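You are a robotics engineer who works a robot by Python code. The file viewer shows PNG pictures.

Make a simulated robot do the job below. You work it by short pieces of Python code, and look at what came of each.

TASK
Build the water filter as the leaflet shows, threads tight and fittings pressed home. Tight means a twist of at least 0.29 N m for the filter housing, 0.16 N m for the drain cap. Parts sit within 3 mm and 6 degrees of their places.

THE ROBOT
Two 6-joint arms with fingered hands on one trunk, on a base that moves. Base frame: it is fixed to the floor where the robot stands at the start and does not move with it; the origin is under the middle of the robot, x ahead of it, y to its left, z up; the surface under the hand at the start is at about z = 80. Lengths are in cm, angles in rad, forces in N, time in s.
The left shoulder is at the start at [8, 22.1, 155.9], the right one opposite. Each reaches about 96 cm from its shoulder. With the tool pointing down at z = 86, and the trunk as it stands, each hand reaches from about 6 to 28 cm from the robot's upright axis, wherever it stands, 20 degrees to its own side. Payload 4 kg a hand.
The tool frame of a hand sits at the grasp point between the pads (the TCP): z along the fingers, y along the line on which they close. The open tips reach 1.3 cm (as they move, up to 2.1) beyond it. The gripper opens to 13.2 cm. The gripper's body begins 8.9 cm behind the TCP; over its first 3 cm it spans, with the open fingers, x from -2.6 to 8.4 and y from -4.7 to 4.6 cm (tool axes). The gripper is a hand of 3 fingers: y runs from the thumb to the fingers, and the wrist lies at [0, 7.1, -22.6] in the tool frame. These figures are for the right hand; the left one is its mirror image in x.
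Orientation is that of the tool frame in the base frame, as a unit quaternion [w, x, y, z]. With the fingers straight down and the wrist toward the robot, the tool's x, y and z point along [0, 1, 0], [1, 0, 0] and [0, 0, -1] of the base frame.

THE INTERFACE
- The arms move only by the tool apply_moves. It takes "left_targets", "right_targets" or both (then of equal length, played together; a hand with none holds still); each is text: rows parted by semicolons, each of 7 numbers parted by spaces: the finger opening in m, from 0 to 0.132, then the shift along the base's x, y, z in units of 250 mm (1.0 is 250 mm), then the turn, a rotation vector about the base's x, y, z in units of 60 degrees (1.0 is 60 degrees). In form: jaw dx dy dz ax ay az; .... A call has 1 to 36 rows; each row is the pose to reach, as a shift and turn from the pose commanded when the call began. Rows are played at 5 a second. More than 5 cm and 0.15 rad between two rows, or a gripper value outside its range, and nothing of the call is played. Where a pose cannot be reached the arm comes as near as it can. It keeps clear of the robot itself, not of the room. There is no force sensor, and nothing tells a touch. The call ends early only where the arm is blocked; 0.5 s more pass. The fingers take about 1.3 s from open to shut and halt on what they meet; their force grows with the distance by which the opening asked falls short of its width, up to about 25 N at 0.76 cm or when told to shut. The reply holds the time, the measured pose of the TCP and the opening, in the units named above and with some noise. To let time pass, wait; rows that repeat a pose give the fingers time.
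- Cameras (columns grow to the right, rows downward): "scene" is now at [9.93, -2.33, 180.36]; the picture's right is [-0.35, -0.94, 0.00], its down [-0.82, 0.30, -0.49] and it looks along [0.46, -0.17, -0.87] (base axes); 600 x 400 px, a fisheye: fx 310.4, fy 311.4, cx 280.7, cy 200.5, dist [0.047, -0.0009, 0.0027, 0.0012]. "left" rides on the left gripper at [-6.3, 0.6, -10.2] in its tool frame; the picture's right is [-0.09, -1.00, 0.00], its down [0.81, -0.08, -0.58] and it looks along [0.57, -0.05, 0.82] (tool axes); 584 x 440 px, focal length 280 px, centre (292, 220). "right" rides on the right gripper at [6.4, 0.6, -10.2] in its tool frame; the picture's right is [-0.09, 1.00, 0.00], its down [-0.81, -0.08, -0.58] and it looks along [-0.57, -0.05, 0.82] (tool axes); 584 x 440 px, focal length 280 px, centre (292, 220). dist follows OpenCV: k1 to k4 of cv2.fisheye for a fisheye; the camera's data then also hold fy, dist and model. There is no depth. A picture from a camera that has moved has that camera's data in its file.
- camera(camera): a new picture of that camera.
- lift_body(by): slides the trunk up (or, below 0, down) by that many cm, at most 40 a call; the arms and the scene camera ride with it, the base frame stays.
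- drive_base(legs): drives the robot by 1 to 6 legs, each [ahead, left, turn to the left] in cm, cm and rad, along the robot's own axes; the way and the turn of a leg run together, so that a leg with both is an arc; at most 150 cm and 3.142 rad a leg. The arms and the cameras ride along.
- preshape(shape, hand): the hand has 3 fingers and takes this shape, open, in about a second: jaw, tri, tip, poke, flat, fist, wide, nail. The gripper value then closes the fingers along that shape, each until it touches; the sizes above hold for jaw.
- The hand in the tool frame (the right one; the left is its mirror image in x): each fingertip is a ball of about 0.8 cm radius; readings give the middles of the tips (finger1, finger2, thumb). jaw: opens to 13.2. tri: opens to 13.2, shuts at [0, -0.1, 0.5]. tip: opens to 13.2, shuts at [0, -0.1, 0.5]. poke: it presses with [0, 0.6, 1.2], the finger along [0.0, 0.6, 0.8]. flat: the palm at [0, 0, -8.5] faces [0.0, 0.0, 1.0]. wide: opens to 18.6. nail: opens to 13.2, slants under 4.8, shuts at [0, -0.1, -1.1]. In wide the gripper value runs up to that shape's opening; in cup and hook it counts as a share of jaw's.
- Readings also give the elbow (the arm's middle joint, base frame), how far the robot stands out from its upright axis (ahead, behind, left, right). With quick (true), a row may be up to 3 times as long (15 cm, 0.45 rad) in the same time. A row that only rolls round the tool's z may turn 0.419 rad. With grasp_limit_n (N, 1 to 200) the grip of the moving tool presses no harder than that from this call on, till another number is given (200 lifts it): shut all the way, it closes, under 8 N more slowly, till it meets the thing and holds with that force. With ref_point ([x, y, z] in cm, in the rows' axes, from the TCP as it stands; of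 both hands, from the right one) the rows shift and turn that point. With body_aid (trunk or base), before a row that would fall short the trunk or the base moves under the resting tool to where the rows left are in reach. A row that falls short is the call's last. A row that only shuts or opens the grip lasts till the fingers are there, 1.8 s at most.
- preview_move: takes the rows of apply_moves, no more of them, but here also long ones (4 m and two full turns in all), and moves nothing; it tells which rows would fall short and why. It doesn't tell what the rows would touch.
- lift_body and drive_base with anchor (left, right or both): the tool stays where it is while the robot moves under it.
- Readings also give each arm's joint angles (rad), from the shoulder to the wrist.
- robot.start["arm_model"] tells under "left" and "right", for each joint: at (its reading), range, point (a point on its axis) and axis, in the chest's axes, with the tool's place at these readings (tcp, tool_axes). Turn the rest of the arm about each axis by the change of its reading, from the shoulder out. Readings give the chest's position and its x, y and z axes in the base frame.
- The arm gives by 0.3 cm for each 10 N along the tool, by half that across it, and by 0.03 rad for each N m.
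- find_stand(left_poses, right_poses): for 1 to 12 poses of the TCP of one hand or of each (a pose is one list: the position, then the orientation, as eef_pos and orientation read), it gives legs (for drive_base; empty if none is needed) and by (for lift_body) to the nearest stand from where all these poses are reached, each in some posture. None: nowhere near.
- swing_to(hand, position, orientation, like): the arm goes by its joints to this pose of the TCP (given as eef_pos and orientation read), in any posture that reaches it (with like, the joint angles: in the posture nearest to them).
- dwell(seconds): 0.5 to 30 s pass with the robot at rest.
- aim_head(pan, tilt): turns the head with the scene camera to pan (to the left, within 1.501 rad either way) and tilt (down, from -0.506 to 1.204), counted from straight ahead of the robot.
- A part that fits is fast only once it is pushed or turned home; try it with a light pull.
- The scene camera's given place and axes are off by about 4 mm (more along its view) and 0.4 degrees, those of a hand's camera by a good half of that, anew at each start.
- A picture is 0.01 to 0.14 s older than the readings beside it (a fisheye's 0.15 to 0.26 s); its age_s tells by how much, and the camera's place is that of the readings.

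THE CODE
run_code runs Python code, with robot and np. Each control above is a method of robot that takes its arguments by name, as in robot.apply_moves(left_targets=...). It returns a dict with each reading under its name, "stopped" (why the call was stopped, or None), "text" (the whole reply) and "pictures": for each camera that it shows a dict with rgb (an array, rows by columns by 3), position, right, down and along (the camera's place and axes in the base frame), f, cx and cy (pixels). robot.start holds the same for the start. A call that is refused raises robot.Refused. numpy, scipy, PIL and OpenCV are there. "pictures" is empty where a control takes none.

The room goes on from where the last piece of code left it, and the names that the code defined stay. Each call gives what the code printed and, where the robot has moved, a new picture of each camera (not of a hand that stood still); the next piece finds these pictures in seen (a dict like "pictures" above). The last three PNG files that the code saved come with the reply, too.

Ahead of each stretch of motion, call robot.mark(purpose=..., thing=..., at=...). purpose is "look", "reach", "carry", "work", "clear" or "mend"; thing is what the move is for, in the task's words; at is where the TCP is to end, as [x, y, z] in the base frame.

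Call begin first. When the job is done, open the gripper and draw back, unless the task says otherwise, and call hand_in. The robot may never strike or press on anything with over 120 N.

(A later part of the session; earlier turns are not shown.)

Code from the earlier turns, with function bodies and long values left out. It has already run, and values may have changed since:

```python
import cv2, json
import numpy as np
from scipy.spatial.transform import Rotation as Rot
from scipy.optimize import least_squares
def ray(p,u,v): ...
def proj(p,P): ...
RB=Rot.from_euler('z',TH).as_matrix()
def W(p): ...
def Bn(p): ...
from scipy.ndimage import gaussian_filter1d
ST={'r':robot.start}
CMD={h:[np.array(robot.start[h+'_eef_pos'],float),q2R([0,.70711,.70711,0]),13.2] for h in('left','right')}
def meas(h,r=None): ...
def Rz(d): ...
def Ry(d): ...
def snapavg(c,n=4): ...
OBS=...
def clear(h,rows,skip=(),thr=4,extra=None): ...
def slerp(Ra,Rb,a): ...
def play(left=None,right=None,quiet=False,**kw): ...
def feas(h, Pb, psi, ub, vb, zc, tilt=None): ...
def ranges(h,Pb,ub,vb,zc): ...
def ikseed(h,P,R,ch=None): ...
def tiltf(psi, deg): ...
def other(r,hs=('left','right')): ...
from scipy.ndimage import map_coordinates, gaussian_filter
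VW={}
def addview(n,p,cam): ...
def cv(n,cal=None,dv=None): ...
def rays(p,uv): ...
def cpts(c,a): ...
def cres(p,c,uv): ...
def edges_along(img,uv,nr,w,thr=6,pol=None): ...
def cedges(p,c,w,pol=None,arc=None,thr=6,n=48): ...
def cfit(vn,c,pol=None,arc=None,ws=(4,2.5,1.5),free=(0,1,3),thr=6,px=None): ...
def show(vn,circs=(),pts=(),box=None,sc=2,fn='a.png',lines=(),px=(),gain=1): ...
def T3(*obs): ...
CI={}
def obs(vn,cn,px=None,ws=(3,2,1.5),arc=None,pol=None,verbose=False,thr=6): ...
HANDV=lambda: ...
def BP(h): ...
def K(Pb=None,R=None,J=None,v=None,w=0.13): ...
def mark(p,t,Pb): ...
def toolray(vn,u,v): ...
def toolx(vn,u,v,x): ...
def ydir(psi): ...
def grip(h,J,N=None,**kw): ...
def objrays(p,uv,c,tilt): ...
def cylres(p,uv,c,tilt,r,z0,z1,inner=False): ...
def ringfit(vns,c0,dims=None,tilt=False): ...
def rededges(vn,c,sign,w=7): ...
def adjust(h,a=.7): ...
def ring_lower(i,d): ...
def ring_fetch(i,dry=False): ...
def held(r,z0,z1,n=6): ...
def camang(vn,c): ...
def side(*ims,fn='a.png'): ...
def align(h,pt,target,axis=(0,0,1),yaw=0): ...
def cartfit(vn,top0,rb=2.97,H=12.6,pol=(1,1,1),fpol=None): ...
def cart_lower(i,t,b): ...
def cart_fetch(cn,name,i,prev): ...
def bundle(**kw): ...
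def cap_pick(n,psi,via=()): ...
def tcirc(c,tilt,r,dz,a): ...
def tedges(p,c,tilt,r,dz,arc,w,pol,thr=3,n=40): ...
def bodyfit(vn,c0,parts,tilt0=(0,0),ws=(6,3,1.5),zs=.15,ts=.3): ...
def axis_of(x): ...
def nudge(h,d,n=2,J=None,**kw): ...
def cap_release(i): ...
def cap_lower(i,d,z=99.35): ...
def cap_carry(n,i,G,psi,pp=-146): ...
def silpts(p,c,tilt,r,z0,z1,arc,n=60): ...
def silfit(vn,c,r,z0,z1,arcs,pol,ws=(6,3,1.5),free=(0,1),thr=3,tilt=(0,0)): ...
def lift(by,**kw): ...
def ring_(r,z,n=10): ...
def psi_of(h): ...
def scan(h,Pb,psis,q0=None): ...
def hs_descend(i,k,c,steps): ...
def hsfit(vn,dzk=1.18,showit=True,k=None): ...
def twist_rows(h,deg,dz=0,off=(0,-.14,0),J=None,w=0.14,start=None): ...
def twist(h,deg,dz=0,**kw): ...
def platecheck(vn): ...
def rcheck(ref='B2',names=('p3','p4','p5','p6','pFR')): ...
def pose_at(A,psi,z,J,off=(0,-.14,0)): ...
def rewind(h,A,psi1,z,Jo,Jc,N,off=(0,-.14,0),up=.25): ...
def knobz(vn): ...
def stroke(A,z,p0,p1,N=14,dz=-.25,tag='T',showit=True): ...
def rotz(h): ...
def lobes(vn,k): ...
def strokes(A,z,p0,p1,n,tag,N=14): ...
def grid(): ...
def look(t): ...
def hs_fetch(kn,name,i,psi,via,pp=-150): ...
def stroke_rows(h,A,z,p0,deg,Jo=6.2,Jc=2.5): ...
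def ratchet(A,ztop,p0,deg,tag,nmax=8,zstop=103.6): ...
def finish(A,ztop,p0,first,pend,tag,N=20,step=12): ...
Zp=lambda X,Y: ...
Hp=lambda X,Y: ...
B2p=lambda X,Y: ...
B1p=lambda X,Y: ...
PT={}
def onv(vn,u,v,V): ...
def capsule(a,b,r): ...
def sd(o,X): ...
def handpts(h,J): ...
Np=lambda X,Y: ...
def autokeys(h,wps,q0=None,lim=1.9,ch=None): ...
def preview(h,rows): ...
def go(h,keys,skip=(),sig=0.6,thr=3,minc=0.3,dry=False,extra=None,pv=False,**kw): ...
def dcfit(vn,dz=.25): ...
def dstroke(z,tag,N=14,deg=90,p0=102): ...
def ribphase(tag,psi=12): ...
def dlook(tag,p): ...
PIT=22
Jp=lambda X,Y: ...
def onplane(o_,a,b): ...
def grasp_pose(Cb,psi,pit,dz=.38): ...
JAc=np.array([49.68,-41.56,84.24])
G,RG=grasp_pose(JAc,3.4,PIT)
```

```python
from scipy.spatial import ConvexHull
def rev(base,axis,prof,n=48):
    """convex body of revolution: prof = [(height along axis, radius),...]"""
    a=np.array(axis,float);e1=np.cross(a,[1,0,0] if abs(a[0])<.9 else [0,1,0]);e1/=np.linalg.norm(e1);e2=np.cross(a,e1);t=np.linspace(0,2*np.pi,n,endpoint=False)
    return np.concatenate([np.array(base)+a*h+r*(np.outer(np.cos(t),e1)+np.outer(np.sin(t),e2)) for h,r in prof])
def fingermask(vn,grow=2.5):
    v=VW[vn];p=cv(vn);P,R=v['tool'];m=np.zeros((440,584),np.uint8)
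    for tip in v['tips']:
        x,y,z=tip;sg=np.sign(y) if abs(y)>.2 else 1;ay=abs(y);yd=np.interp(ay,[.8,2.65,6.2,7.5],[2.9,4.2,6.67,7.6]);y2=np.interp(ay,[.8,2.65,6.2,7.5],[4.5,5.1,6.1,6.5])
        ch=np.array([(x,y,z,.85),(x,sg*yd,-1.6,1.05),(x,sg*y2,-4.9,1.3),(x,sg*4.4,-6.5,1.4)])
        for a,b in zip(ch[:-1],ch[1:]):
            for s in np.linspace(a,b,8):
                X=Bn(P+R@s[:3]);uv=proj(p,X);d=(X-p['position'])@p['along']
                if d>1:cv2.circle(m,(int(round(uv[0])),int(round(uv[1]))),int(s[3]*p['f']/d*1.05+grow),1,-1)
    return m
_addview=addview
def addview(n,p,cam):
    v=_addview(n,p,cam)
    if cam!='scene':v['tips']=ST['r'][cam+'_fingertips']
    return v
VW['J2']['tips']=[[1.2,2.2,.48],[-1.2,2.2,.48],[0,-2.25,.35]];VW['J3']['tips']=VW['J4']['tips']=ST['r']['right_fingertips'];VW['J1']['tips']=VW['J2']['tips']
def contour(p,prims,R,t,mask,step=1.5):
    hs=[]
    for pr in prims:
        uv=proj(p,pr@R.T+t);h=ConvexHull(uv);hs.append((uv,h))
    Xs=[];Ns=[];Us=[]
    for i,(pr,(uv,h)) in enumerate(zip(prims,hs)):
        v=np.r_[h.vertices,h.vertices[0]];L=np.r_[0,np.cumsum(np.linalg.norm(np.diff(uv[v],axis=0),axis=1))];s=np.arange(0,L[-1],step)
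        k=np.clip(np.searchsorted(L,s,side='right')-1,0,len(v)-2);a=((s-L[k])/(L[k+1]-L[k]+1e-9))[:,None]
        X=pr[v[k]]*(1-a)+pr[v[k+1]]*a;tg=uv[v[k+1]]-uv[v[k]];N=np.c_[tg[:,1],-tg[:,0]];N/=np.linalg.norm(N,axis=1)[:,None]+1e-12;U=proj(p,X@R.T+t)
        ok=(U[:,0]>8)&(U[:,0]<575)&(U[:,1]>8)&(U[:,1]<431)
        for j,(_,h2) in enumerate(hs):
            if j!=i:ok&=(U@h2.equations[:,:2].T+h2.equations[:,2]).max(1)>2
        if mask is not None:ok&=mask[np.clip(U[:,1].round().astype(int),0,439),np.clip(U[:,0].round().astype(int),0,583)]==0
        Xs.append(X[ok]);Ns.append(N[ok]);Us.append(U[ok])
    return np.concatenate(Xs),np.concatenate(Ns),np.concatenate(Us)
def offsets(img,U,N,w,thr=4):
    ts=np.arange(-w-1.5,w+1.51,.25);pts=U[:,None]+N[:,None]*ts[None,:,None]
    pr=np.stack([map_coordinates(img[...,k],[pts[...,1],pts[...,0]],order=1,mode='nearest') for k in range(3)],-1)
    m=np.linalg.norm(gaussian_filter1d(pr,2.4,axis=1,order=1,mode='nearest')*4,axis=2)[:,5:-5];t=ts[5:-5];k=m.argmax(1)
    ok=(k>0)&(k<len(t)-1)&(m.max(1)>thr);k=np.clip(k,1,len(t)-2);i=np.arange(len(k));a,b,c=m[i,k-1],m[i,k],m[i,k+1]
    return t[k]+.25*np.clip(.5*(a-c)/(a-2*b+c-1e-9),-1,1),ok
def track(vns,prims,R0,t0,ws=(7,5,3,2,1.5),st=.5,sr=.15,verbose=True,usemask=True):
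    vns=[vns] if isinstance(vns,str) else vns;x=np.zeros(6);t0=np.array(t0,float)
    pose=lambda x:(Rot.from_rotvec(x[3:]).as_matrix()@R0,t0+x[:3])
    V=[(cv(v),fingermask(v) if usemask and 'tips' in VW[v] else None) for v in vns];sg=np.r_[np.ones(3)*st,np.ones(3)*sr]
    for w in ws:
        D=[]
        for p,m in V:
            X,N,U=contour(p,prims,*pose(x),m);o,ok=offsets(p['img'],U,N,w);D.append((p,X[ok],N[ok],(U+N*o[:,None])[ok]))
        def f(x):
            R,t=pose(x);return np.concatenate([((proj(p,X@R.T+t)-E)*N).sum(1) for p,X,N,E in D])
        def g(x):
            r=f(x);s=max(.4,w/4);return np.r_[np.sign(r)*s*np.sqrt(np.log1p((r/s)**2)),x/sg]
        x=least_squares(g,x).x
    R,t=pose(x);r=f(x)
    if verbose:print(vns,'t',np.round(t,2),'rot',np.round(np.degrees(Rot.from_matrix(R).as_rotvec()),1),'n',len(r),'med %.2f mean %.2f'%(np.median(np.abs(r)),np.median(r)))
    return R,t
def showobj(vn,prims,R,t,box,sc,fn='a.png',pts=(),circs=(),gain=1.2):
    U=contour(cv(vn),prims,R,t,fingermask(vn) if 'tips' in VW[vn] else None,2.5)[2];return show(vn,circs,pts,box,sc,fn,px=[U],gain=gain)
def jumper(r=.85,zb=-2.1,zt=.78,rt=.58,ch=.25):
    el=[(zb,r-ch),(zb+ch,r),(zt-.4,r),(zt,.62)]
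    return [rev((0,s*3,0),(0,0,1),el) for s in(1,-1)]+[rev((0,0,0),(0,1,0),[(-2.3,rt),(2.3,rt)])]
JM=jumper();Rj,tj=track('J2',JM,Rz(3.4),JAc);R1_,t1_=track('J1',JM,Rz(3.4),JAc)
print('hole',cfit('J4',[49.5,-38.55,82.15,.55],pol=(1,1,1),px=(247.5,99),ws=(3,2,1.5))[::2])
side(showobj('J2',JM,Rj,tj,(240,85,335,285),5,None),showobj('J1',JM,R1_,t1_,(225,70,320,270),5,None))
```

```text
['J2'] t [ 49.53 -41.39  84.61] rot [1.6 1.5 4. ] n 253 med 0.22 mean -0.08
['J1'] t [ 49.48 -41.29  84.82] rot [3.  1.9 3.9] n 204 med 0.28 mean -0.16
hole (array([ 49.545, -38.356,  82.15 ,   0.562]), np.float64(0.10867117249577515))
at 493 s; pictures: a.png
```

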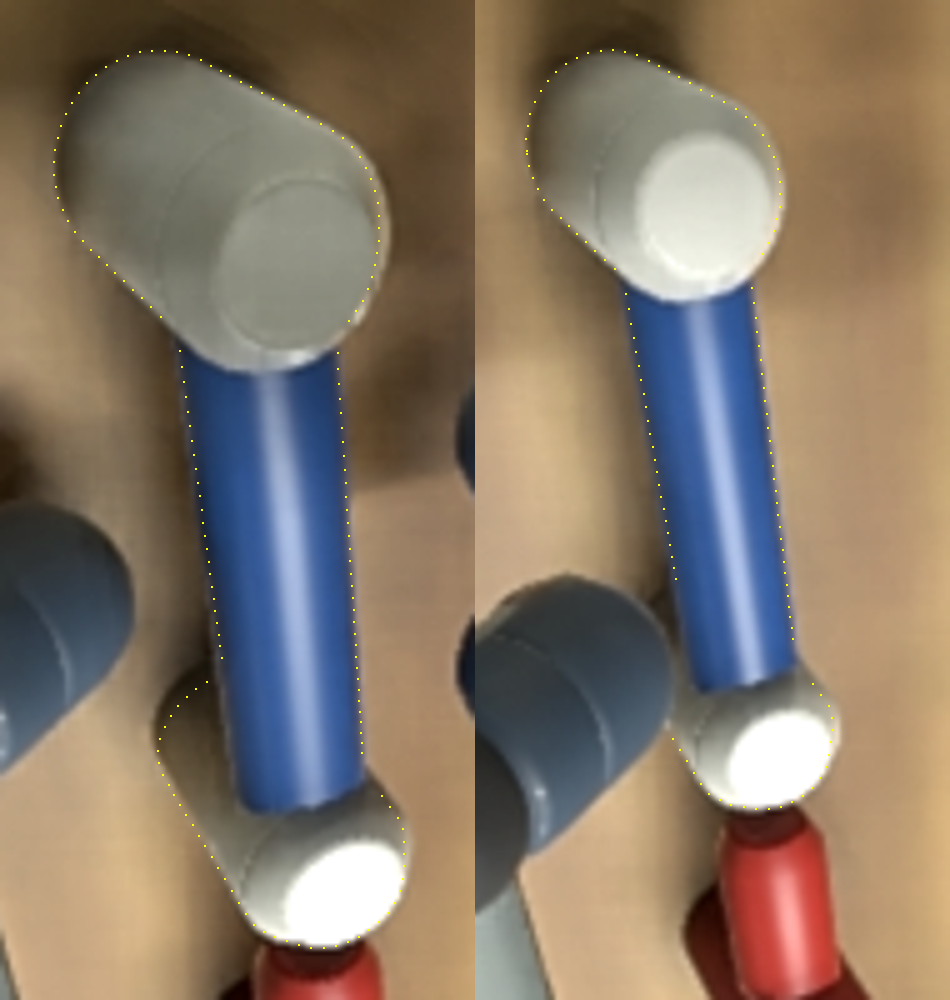

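```python
def contour(p,prims,R,t,mask,step=1.5,idx=False):
    hs=[]
    for pr in prims:
        uv=proj(p,pr@R.T+t);hs.append((uv,ConvexHull(uv)))
    out=[];o0=0
    for i,(pr,(uv,h)) in enumerate(zip(prims,hs)):
        v=np.r_[h.vertices,h.vertices[0]];L=np.r_[0,np.cumsum(np.linalg.norm(np.diff(uv[v],axis=0),axis=1))];s=np.arange(0,L[-1],step)
        k=np.clip(np.searchsorted(L,s,side='right')-1,0,len(v)-2);a=((s-L[k])/(L[k+1]-L[k]+1e-9))[:,None]
        X=pr[v[k]]*(1-a)+pr[v[k+1]]*a;tg=uv[v[k+1]]-uv[v[k]];N=np.c_[tg[:,1],-tg[:,0]];N/=np.linalg.norm(N,axis=1)[:,None]+1e-12;U=proj(p,X@R.T+t)
        ok=(U[:,0]>8)&(U[:,0]<575)&(U[:,1]>8)&(U[:,1]<431)
        for j,(_,h2) in enumerate(hs):
            if j!=i:ok&=(U@h2.equations[:,:2].T+h2.equations[:,2]).max(1)>2
        if mask is not None:ok&=mask[np.clip(U[:,1].round().astype(int),0,439),np.clip(U[:,0].round().astype(int),0,583)]==0
        out.append((X[ok],N[ok],U[ok],np.c_[v[k]+o0,v[k+1]+o0,a][ok]));o0+=len(pr)
    r=[np.concatenate(x) for x in zip(*out)];return r if idx else r[:3]
def fitdims(vns,model,d0,sd0,t0,yaw0,ws=(5,3,2,1.5,1.5),free_tilt=False):
    nd=len(d0);nv=len(vns);x=np.r_[t0,np.radians(yaw0),0,0,d0,np.zeros(2*nv)];mu=x.copy()
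    sg=np.r_[.5,.5,.5,.1,[.03 if free_tilt else .002]*2,sd0,np.full(2*nv,.12)]
    V=[(cv(v),fingermask(v) if 'tips' in VW[v] else None) for v in vns]
    Rof=lambda x:Rot.from_rotvec([x[4],x[5],0]).as_matrix()@Rz(np.degrees(x[3]))
    sh=lambda x,i:V[i][0]['right']*x[6+nd+2*i]+V[i][0]['down']*x[7+nd+2*i]
    for w in ws:
        D=[];pr=model(*x[6:6+nd])
        for i,(p,m) in enumerate(V):
            X,N,U,I=contour(p,pr,Rof(x),x[:3]+sh(x,i),m,idx=True);o,ok=offsets(p['img'],U,N,w);D.append((p,I[ok],N[ok],(U+N*o[:,None])[ok]))
        def f(x):
            A=np.concatenate(model(*x[6:6+nd]))@Rof(x).T+x[:3]
            return np.concatenate([((proj(p,A[I[:,0].astype(int)]*(1-I[:,2:])+A[I[:,1].astype(int)]*I[:,2:]+sh(x,i))-E)*N).sum(1) for i,(p,I,N,E) in enumerate(D)])
        def g(x):
            r=f(x);s=max(.4,w/4);return np.r_[np.sign(r)*s*np.sqrt(np.log1p((r/s)**2)),(x-mu)/sg]
        x=least_squares(g,x).x
    r=f(x);print('t',np.round(x[:3],2),'yaw',np.round(np.degrees(x[3:6]),1),'dims',np.round(x[6:6+nd],3),'shifts',np.round(x[6+nd:],2),'n',len(r),'med %.2f'%np.median(np.abs(r)))
    return x[:3],Rof(x),x[6:6+nd]
def jumper(r=.9,zb=-2.1,zt=.78,rt=.55,ch=.25,ct=.4,r2=.62):
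    el=[(zb,r-ch),(zb+ch,r),(zt-ct,r),(zt,r2)]
    return [rev((0,s*3,0),(0,0,1),el) for s in(1,-1)]+[rev((0,0,0),(0,1,0),[(-2.3,rt),(2.3,rt)])]
VW['B4']['tips']=[[1.2,1.65,.45],[-1.2,1.7,.45],[0,-1.7,.3]];VW['N1']['tips']=[[1.2,2.9,.48],[-1.2,2.9,.48],[0,-2.95,.35]]
tA,RA,dJ=fitdims(['J1','J2','N1','B4','B1'],jumper,[.9,-2.1,.78,.55,.25,.4,.62],[.1,.3,.2,.1,.1,.1,.05],JAc,3.4)
JM=jumper(*dJ)
for v in('J1','J2','J3'):track(v,JM,RA,tA)
Rj,tj=track('J4',JM,Ry(-3)@RA,tA+[.2,-.1,4]);print('stems',[np.round(tj+Rj@[0,s*3,-3.4],2) for s in(1,-1)],'tcp',Bn(meas('right')[0]))
side(showobj('J4',JM,Rj,tj,(240,85,335,285),4,None),showobj('N1',JM,RA,tA,(230,315,310,390),7,None))
```

```text
t [ 49.67 -41.48  84.15] yaw [ 3.3  0.  -0. ] dims [ 0.903 -2.332  0.948  0.624  0.238  0.363  0.629] shifts [-0.02 -0.06  0.02  0.07 -0.02  0.06 -0.07  0.   -0.    0.03] n 846 med 0.17
['J1'] t [ 49.62 -41.4   84.29] rot [-0.1  0.   3.2] n 204 med 0.09 mean 0.01
['J2'] t [ 49.68 -41.55  84.17] rot [-0.1 -0.2  3.3] n 273 med 0.12 mean -0.01
['J3'] t [ 49.57 -41.43  84.24] rot [ 0.1 -0.6  3.4] n 202 med 0.13 mean -0.01
['J4'] t [ 49.85 -41.42  88.3 ] rot [ 0.4 -4.3  4.3] n 197 med 0.19 mean 0.07
stems [array([ 49.87, -38.4 ,  84.92]), array([ 50.32, -44.38,  84.9 ])] tcp [ 49.743 -41.664  88.48 ]
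at 493 s; pictures: a.png
```

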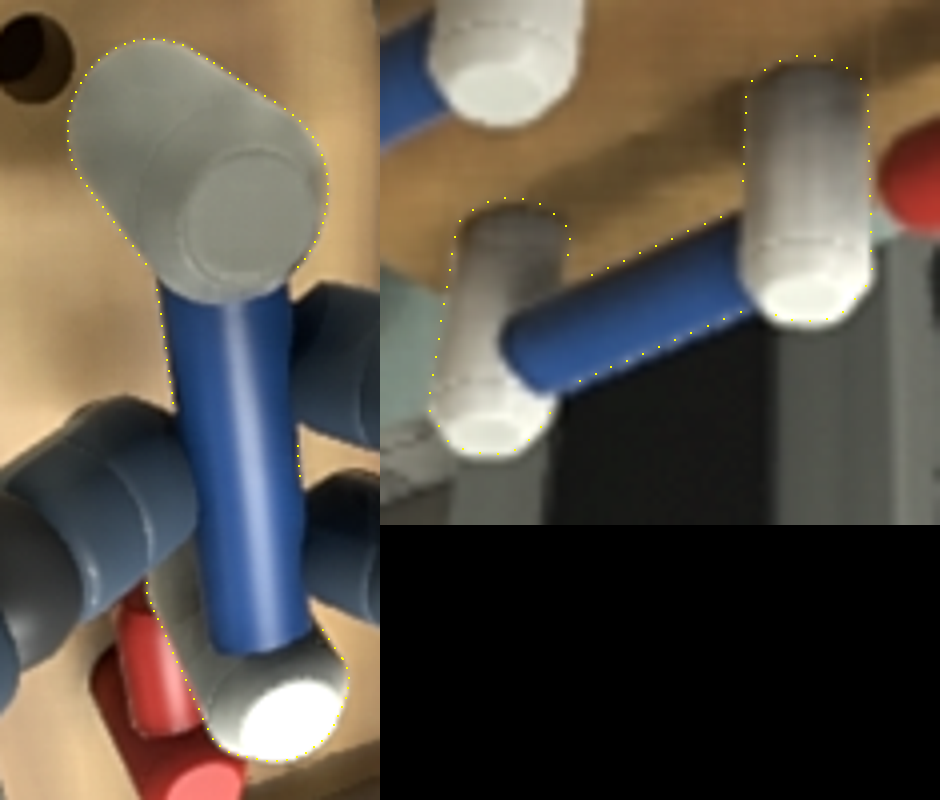

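```python
def place(h,Ro,to,Rt,tt):
    D=Rt@Ro.T;Pm=Bn(meas(h)[0]);Pn=np.asarray(tt,float)+D@(Pm-to)
    return BP(h)+(Pn-Pm),RB@D@RB.T@CMD[h][1]
def regports(vn,names,ws=(5,2,1.5)):
    m=fingermask(vn)
    for n in names:
        uv=proj(cv(vn),CI[n][:3])
        if 14<uv[0]<570 and 14<uv[1]<425 and not m[int(uv[1]),int(uv[0])]:obs(vn,n,ws=ws,verbose=True)
    bundle(verbose=False);print('dv',VW[vn]['dv'])
OBS.pop('jA')
def jtarget(a,b):
    d=CI[a][:2]-CI[b][:2];return Rz(np.degrees(np.arctan2(-d[0],d[1]))),np.r_[(CI[a][:2]+CI[b][:2])/2,87.9]
Rt,tt=jtarget('p2','p3');print(tt)
P,R=place('right',Rj,tj,Rt,tt+[0,0,2.3])
JH=np.array([(s*3,1.3,3,1) for s in(1,-1)])
go('right',[K([49.2,-36,91.5],slerp(RG,R,.3)),K([48.3,-20,92],slerp(RG,R,.6)),K(P+[-.6,-3,1.2],R),K(P,R,None,2)],pv=True,skip=('plate','bench','board'),extra=JH)
addview('J5',snapavg('right'),'right');regports('J5',('p1','p4','p5'))
Rj,tj=track('J5',JM,Rt,tt+[0,0,2.3]);print('stems',[np.round(tj+Rj@[0,s*3,-3.4],2) for s in(1,-1)],CI['p2'],CI['p3'])
showobj('J5',JM,Rj,tj,(200,20,380,300),4,circs=[CI['p2'],CI['p3']])
```

```text
[49.557 -0.284 87.9  ]
right 14 rows; margins [1.21 0.96 0.78 2.62 0.05 2.3 ] err 0.0002 jump 0.14 bad [] end q [-0.66  0.08  0.    1.46  0.25 -1.85  0.71]
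  clearance {'jB': (2.5, 0, 20), 'elb': (2.6, 0, 20), 'pFR': (2.6, 3, 19), 'H3': (2.2, 6, 2), 'p6': (2.8, 5, 19), 'p5': (2.7, 8, 20), 'p4': (2.6, 10, 20), 'H2': (1.8, 10, 6), 'p3': (1.4, 13, 20), 'p2': (1.4, 13, 19), 'H1': (2.5, 13, 19)}
  right at [49.4  -0.52 90.47] err [ 0.16 -0.1  -0.03] rot [-0.2 -0.1  0.2] grip 0.96 q [-0.667, 0.072, 0.0, 1.475, 0.239, -1.848, 0.703]
J5 p4 [49.45 -9.27 85.7   0.48] 33 0.15
J5 p5 [ 49.43 -15.26  85.69   0.47] 48 0.1
worst [(0.31, ('N1', 'dc')), (0.29, ('VL2', 'k2')), (0.29, ('V2', 'r1')), (0.27, ('R0', 'r3'))]
dv [ 0.024 -0.     0.001  0.     0.    -0.   ]
['J5'] t [49.41 -0.47 90.14] rot [ 0.2 -2.7 -0.3] n 195 med 0.27 mean 0.09
stems [array([49.58,  2.54, 86.76]), array([49.56, -3.46, 86.73])] [49.559  2.728 85.616  0.512] [49.535 -3.284 85.618  0.512]
at 497 s; pictures: scene, right, a.png
```

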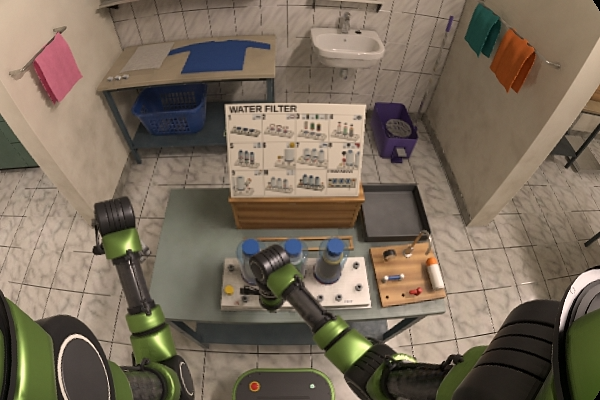

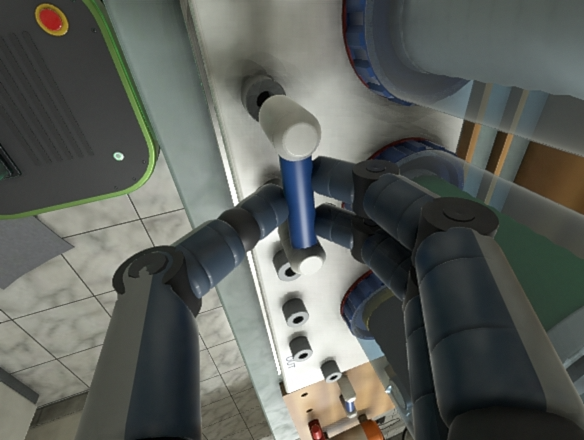

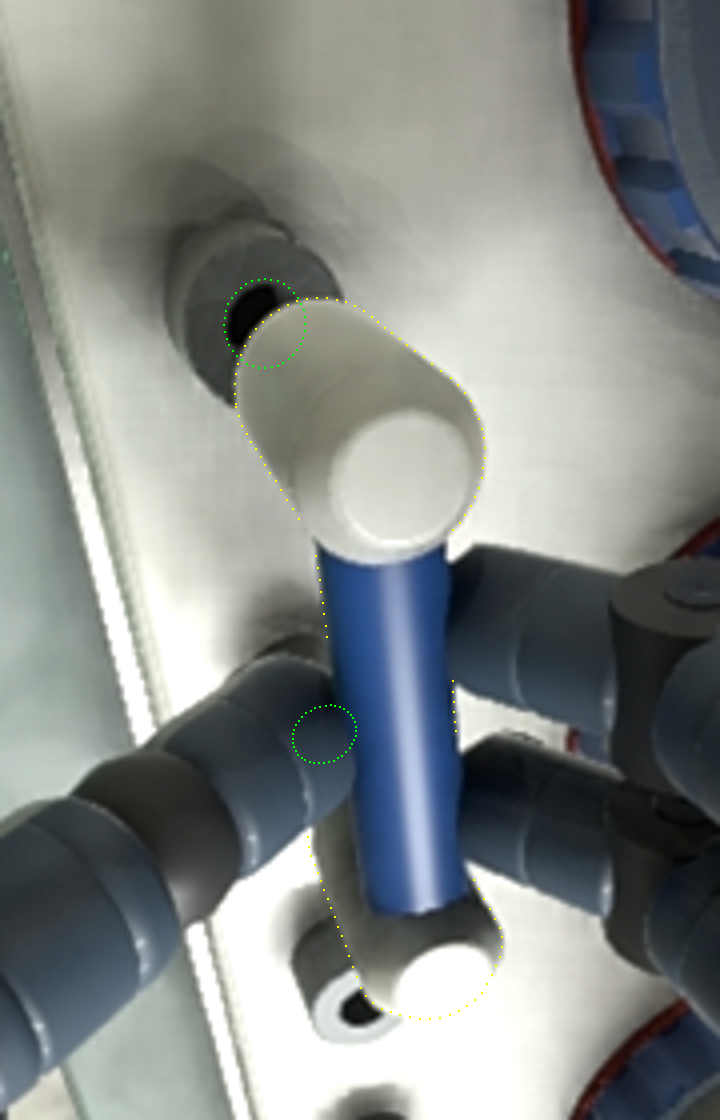

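```python
print('ref',cfit('N4',np.r_[CI['p2'][:3],1.15],ws=(3,2,1.5),thr=2,arc=(-60,120))[::2],cfit('N4',np.r_[CI['p1'][:3],1.15],ws=(3,2,1.5),thr=2,arc=(-90,90))[::2])
PM=[rev((0,0,0),(0,0,1),[(-1.65,1.15),(0,1.15)])]
show('J5',[CI['p2'],np.r_[CI['p2'][:3],1.15],np.r_[CI['p2'][:2],84,1.15]],box=(230,60,310,140),sc=10,gain=2)
```

```text
ref (array([49.608,  2.748, 85.616,  0.983]), np.float64(0.2885883448569235)) (array([49.631,  8.745, 85.629,  0.986]), np.float64(0.2731612531723942))
at 497 s; pictures: a.png
```

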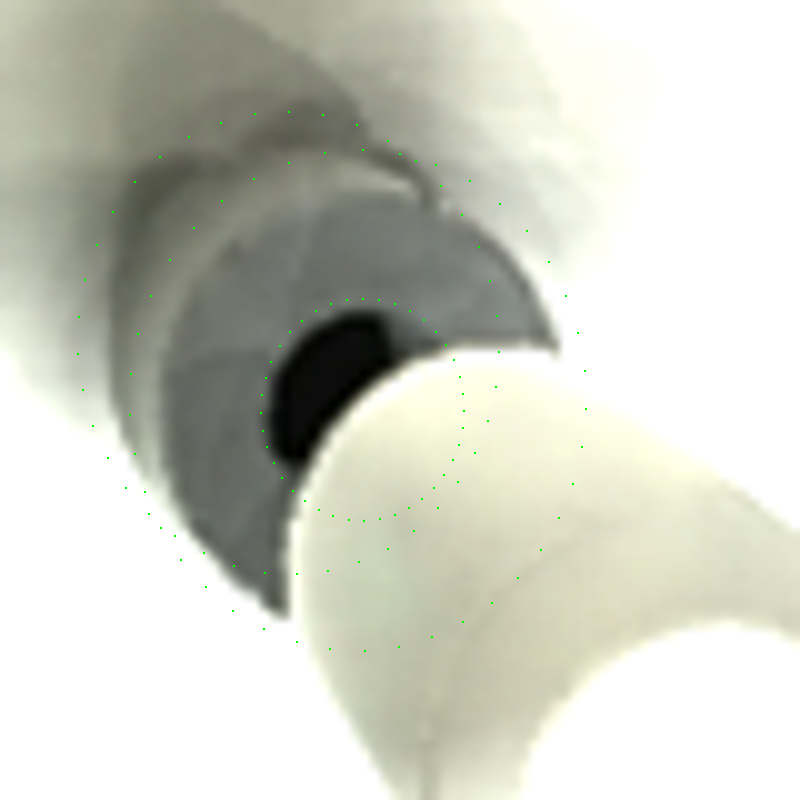

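```python
import inspect
print(BP('right'),Bn(CMD['right'][0]),CMD['right'][2])
print(Rj,tj)
print(jtarget('p2','p3'))
print(OBS.keys())
```

```text
[49.246 -0.419 90.502] [49.246 -0.419 90.502] 0.0
[[ 0.999  0.004 -0.048]
 [-0.004  1.    -0.004]
 [ 0.048  0.004  0.999]] [49.41  -0.469 90.142]
(array([[ 1.   ,  0.004,  0.   ],
       [-0.004,  1.   , -0.   ],
       [-0.   ,  0.   ,  1.   ]]), array([49.547, -0.278, 87.9  ]))
dict_keys(['bench', 'chest', 'plate', 'leaf', 'chesttop', 'H3', 'H3k', 'H2', 'H2k', 'H1', 'H1k', 'board', 'tray', 'tap1', 'tap2', 'tap3', 'filt', 'gauge', 'jB', 'elb', 'dcap', 'p1', 'p2', 'p3', 'p4', 'p5', 'p6', 'pBL', 'pBR', 'pFR'])
at 497 s; pictures: none, as the robot has not moved
```

```python
p=snapavg('right');s=snapavg('scene')
from PIL import Image
Image.fromarray(np.asarray(p['rgb']).astype(np.uint8)).resize((1168,880),Image.LANCZOS).save('a.png')
Image.fromarray(np.asarray(s['rgb']).astype(np.uint8)).resize((1200,800),Image.LANCZOS).save('b.png')
print(JH)
for k,v in OBS.items():print(k,v)
```

```text
[[ 3.   1.3  3.   1. ]
 [-3.   1.3  3.   1. ]]
bench ('box', (43.3, -66, 76), (98, 43.4, 80))
chest ('box', (79.3, -31, 80), (98, 13.8, 99.6))
plate ('box', (46.5, -32, 80), (64.3, 16.5, 84))
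leaf ('leaf',)
chesttop ('box', (78.3, -31.5, 97.5), (98, 14, 99.6))
H3 ('cyl', np.float64(58.966853976274834), np.float64(-18.336825536227565), 4.7, 84, 101)
H3k ('cyl', np.float64(58.966853976274834), np.float64(-18.336825536227565), 2.5, 84, 103.6)
H2 ('cyl', np.float64(59.023039480686236), np.float64(-6.34472920663739), 4.7, 84, 101)
H2k ('cyl', np.float64(59.023039480686236), np.float64(-6.34472920663739), 2.5, 84, 103.6)
H1 ('cyl', np.float64(59.069466067764765), np.float64(5.693412794472511), 4.7, 84, 101)
H1k ('cyl', np.float64(59.069466067764765), np.float64(5.693412794472511), 2.5, 84, 103.6)
board ('box', (46, -61, 80), (69.7, -35.3, 82))
tray ('box', (72, -64, 80), (97, -35, 84.5))
tap1 ('cap', array([ 65.4, -49.1,  82. ]), array([ 65.4, -49.1,  98. ]), 0.9)
tap2 ('cap', array([ 64. , -49.1,  99.5]), array([ 59.8, -49.3,  99.5]), 1.7)
tap3 ('cap', array([ 58.2, -49.4,  95.6]), array([ 58.2, -49.4,  98. ]), 0.6)
filt ('cap', array([ 51. , -57.1,  85.6]), array([ 60. , -56.6,  85.6]), 2.0)
gauge ('box', (63.3, -42.5, 82), (65.5, -38.1, 88.8))
jB ('cap', array([ 55.6, -44.3,  84.2]), array([ 55.3, -38.4,  84.2]), 0.9)
elb ('cap', array([ 49.95, -49.5 ,  84.4 ]), array([ 49.8, -46.8,  84.4]), 1)
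dcap ('cyl', np.float64(52.35), np.float64(14.01), 1.4, 84, 86.1)
p1 ('cyl', np.float64(49.58916873643895), np.float64(8.739444616271427), 1.15, 84, 85.7)
p2 ('cyl', np.float64(49.569084740561), np.float64(2.7216354094293345), 1.15, 84, 85.7)
p3 ('cyl', np.float64(49.545817206616796), np.float64(-3.2894073164911544), 1.15, 84, 85.7)
p4 ('cyl', np.float64(49.53379768186967), np.float64(-9.288101872979775), 1.15, 84, 85.7)
p5 ('cyl', np.float64(49.50882603055934), np.float64(-15.280279727132905), 1.15, 84, 85.7)
p6 ('cyl', np.float64(49.48374982903966), np.float64(-21.28158523933374), 1.15, 84, 85.7)
pBL ('cyl', np.float64(60.33853394222581), np.float64(14.001922941645697), 1.15, 84, 85.7)
pBR ('cyl', np.float64(60.675948018758234), np.float64(-28.3360711823687), 1.15, 84, 85.7)
pFR ('cyl', np.float64(52.660724483886696), np.float64(-28.30152407121137), 1.15, 84, 85.7)
at 497 s; pictures: a.png, b.png
```

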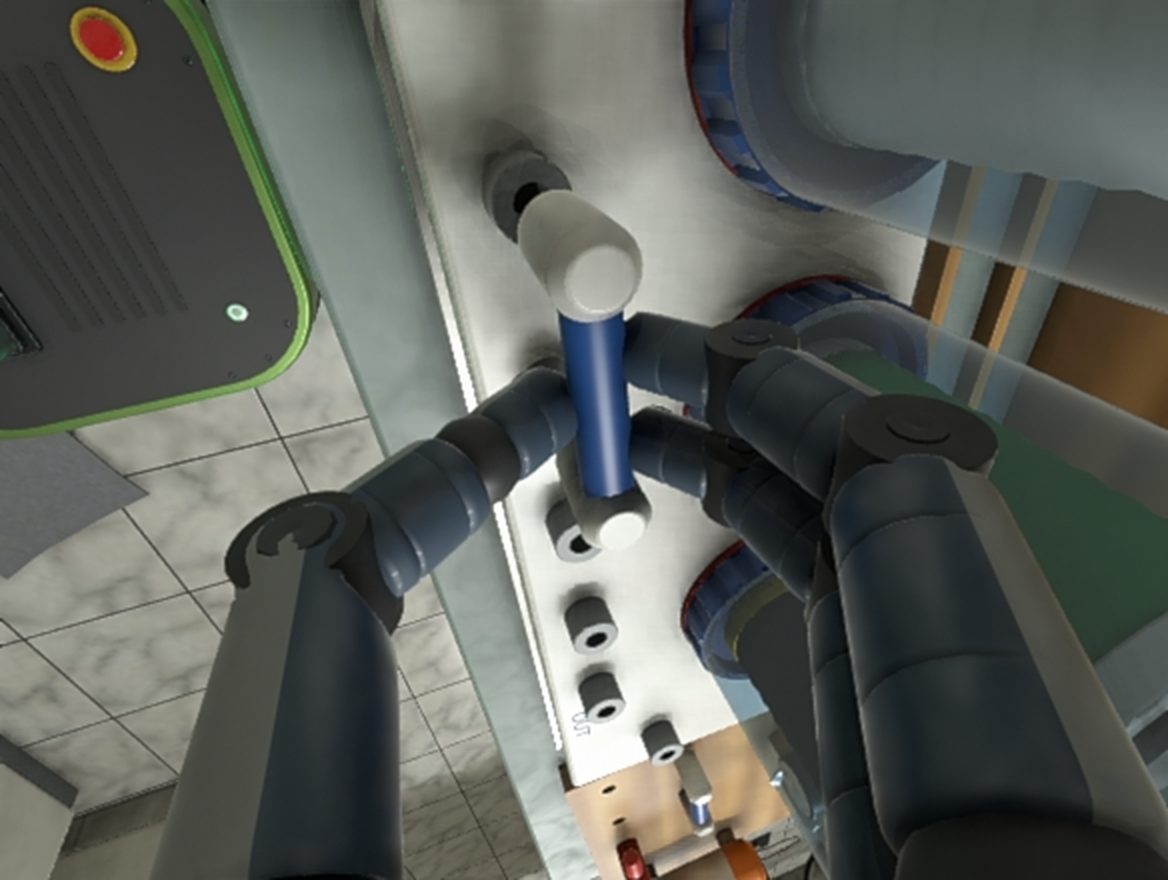

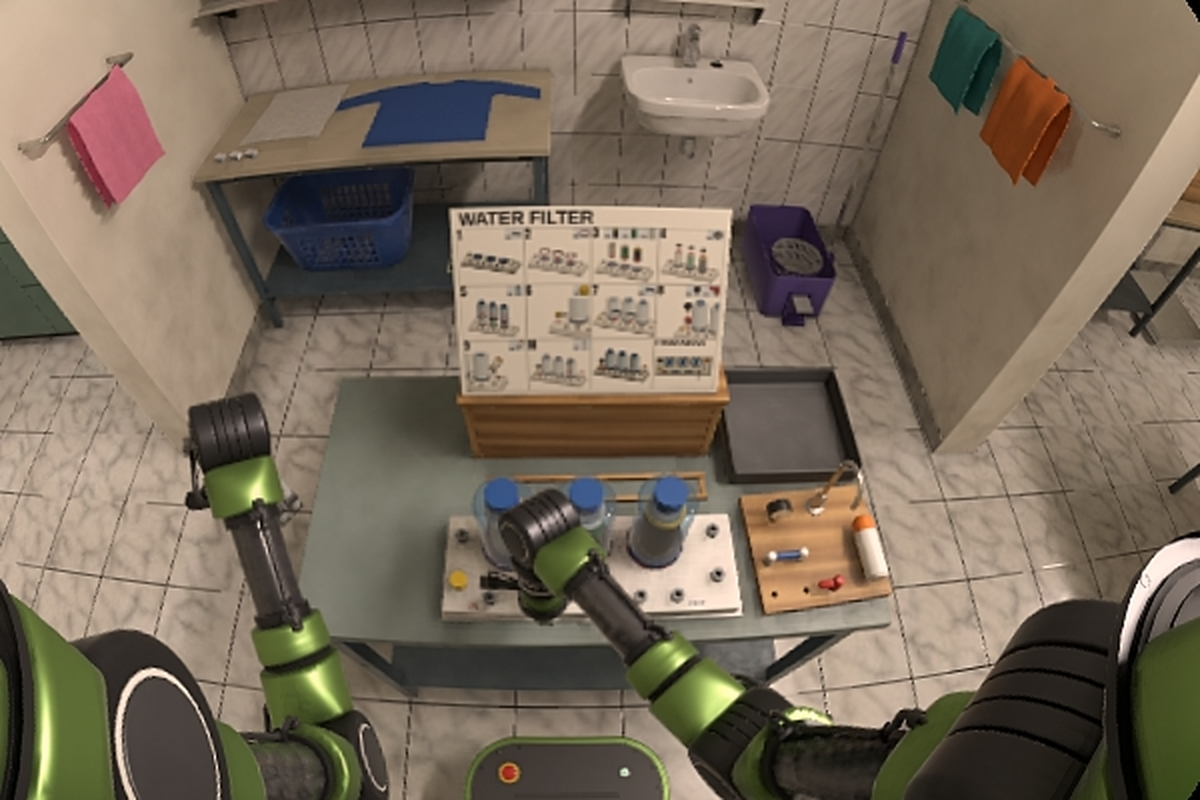

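```python
Rt,tt=jtarget('p2','p3');tt=tt+[0,-0.04,0]
P,R=place('right',Rj,tj,Rt,tt+[0,0,1.45])
print(P,np.degrees(Rot.from_matrix(R@CMD['right'][1].T).as_rotvec()))
mark('carry','jumper',P-[0,0,1.45])
go('right',[K(P,R,v=0.6)],skip=('p2','p3'),pv=True)
addview('J6',snapavg('right'),'right')
Rj,tj=track('J6',JM,Rt,tt+[0,0,1.45])
print('stems',[np.round(tj+Rj@[0,s*3,-3.4],2) for s in(1,-1)],CI['p2'],CI['p3'])
showobj('J6',JM,Rj,tj,(210,50,370,330),4,circs=[CI['p2'],CI['p3'],CI['p4']],gain=1.4)
```

```text
[49.399 -0.266 89.71 ] [0.74  2.643 0.027]
right 4 rows; margins [1.21 1.24 1.12 2.6  0.15 2.3 ] err 0.0000 jump 0.03 bad [] end q [-0.65  0.12  0.    1.39  0.27 -1.86  0.69]
  clearance {'H2': (2.4, 3, 6), 'H1': (2.3, 3, 2)}
  right at [49.44 -0.32 89.59] err [ 0.04 -0.05 -0.12] rot [-0.2 -0.3  0.4] grip 0.96 q [-0.653, 0.108, 0.0, 1.405, 0.26, -1.857, 0.689]
['J6'] t [49.57 -0.29 89.38] rot [ 0.1 -0.2 -0.3] n 181 med 0.19 mean 0.04
stems [array([49.6 ,  2.72, 85.98]), array([49.57, -3.28, 85.97])] [49.559  2.728 85.616  0.512] [49.535 -3.284 85.618  0.512]
at 498 s; pictures: scene, right, a.png
```

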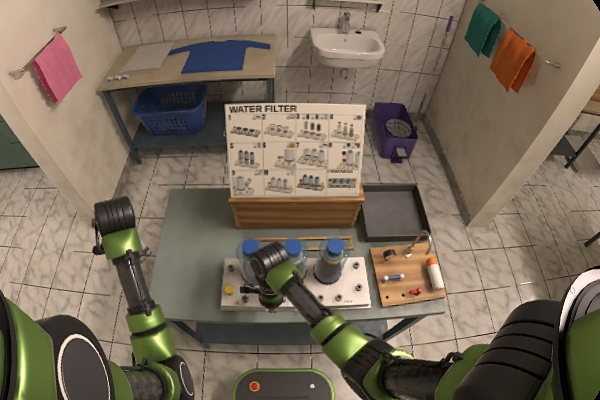

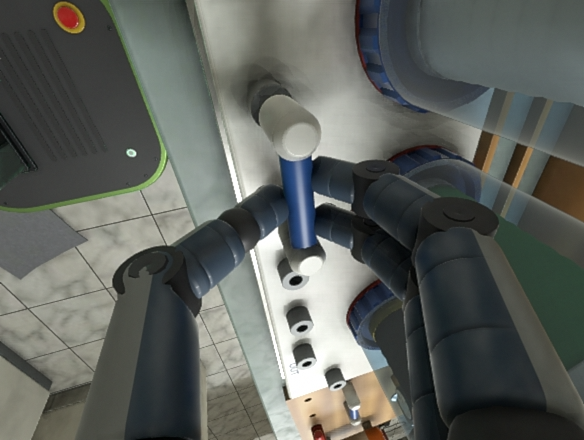

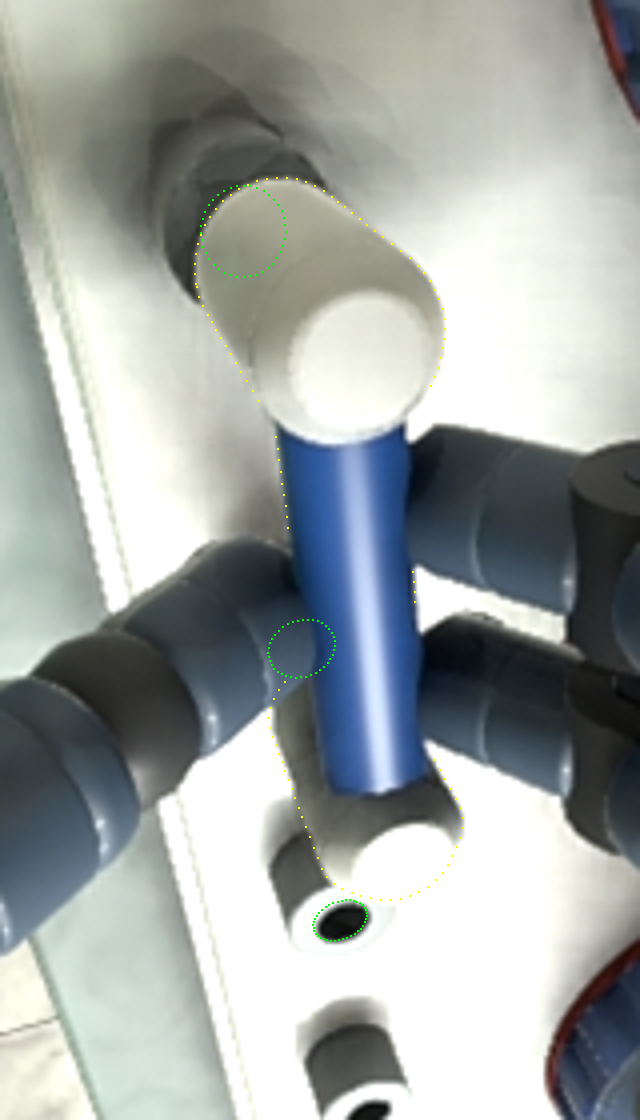

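```python
mark('work','jumper',BP('right')-[0,0,1.6])
nudge('right',[-0.03,0,-1.2],4)
addview('J7',snapavg('right'),'right')
Rj,tj=track('J7',JM,Rj,tj-[0,0,1.1])
showobj('J7',JM,Rj,tj,(210,50,370,330),4,circs=[CI['p2'],CI['p3'],CI['p4']],gain=1.4)
```

```text
right at [49.42 -0.63 88.9 ] err [ 0.05 -0.37  0.39] rot [-0.  -0.3  0.3] grip 1.02 q [-0.649, 0.112, 0.0, 1.377, 0.258, -1.836, 0.681]
['J7'] t [49.39 -0.56 88.76] rot [ 5.  -4.6 -1.9] n 183 med 0.22 mean 0.05
at 499 s; pictures: scene, right, a.png
```

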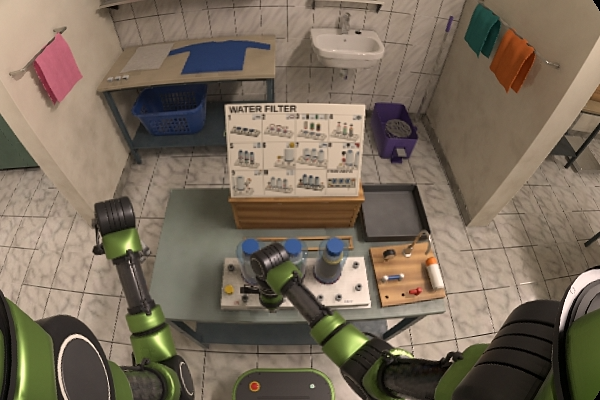

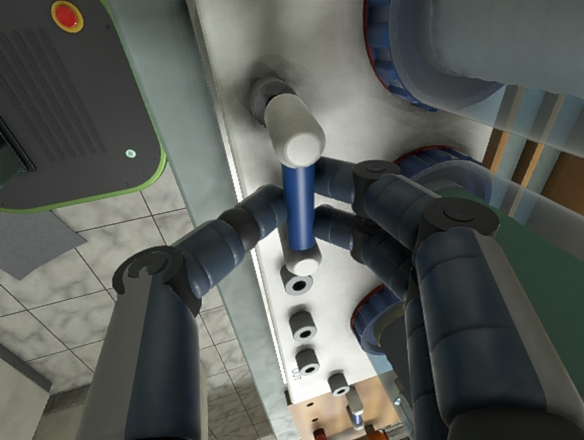

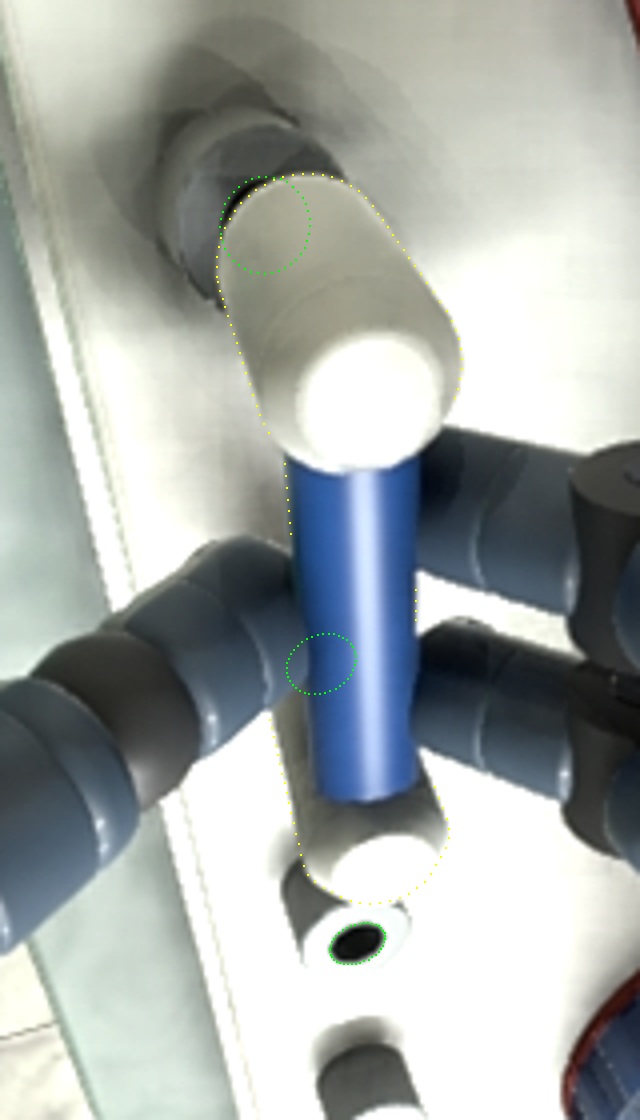

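```python
addview('L7',snapavg('left',8),'left')
p=cv('L7');print(p['position'],p['along'],proj(p,np.array([49.5,0,87.])))
print('tips',[np.round(tj+Rj@[0,s*3,-3.4],2) for s in(1,-1)])
show('L7',sc=2,fn='b.png')
addview('S7',snapavg('scene',8),'scene');c=proj(cv('S7'),np.array([49.5,0,87.]));print(c)
show('S7',box=(int(c[0])-40,int(c[1])-30,int(c[0])+40,int(c[1])+30),sc=12,fn='c.png')
show('J7',box=(235,65,335,175),sc=9,fn='a.png',gain=1.8)
```

```text
[ 48.591  38.977 120.785] [ 0.503 -0.28  -0.818] [ 50.639 197.897]
tips [array([49.76,  2.72, 85.65]), array([49.59, -3.26, 85.12])]
[271.143 296.649]
at 499 s; pictures: b.png, c.png, a.png
```

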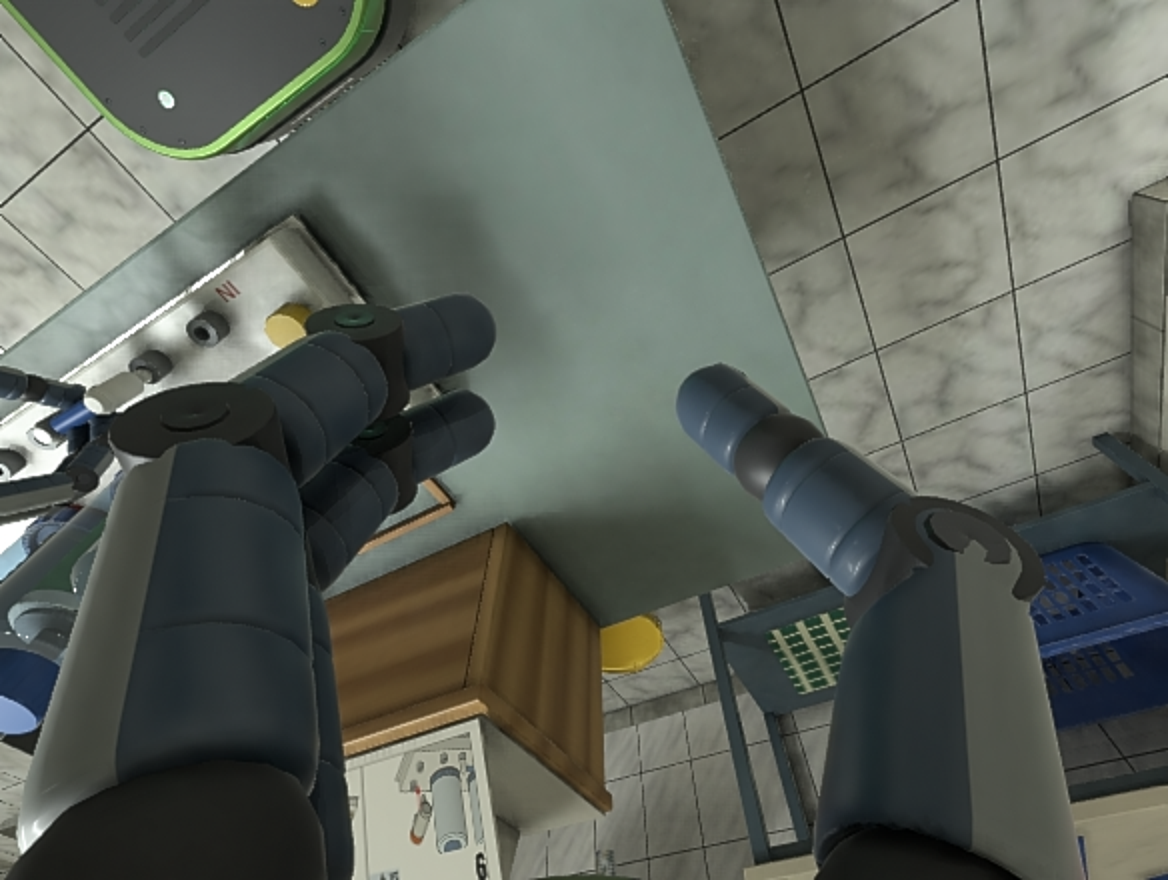

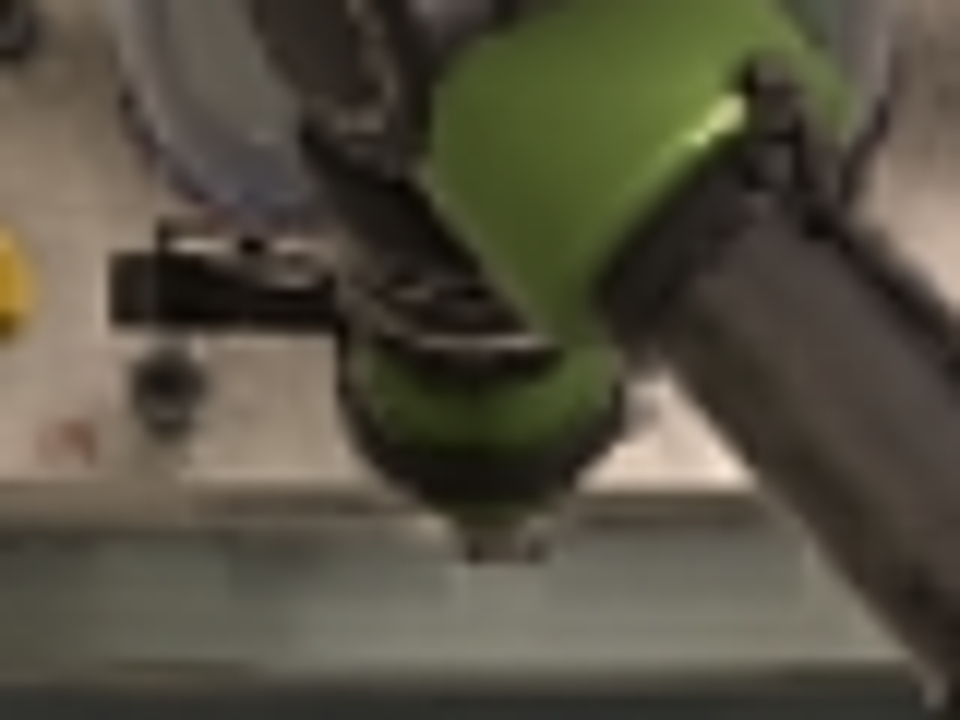

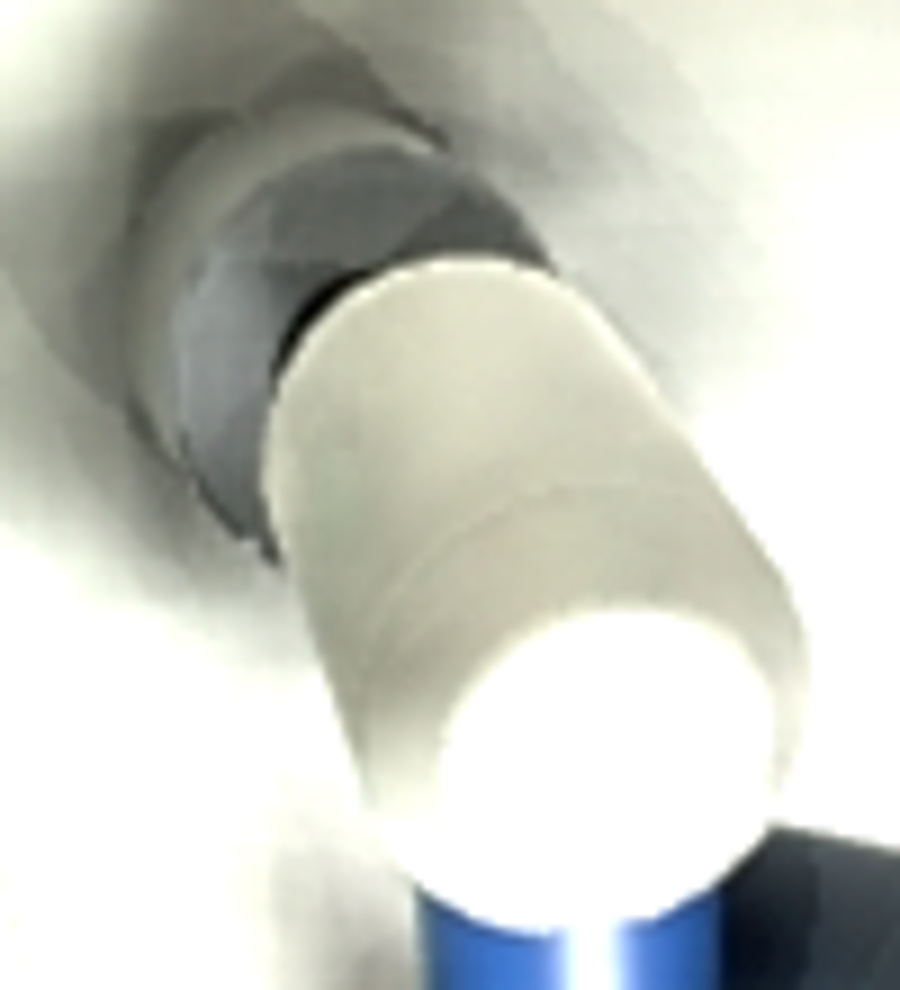

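```python
a=show('L7',box=(30,150,130,220),sc=12,fn='a.png',gain=1.5)
b=showobj('L7',JM,Rj,tj,(30,150,130,220),12,fn='b.png',circs=[CI['p2'],CI['p1']],pts=[tj+Rj@[0,3,-3.4]],gain=1.5)
```

```text
at 499 s; pictures: a.png, b.png
```

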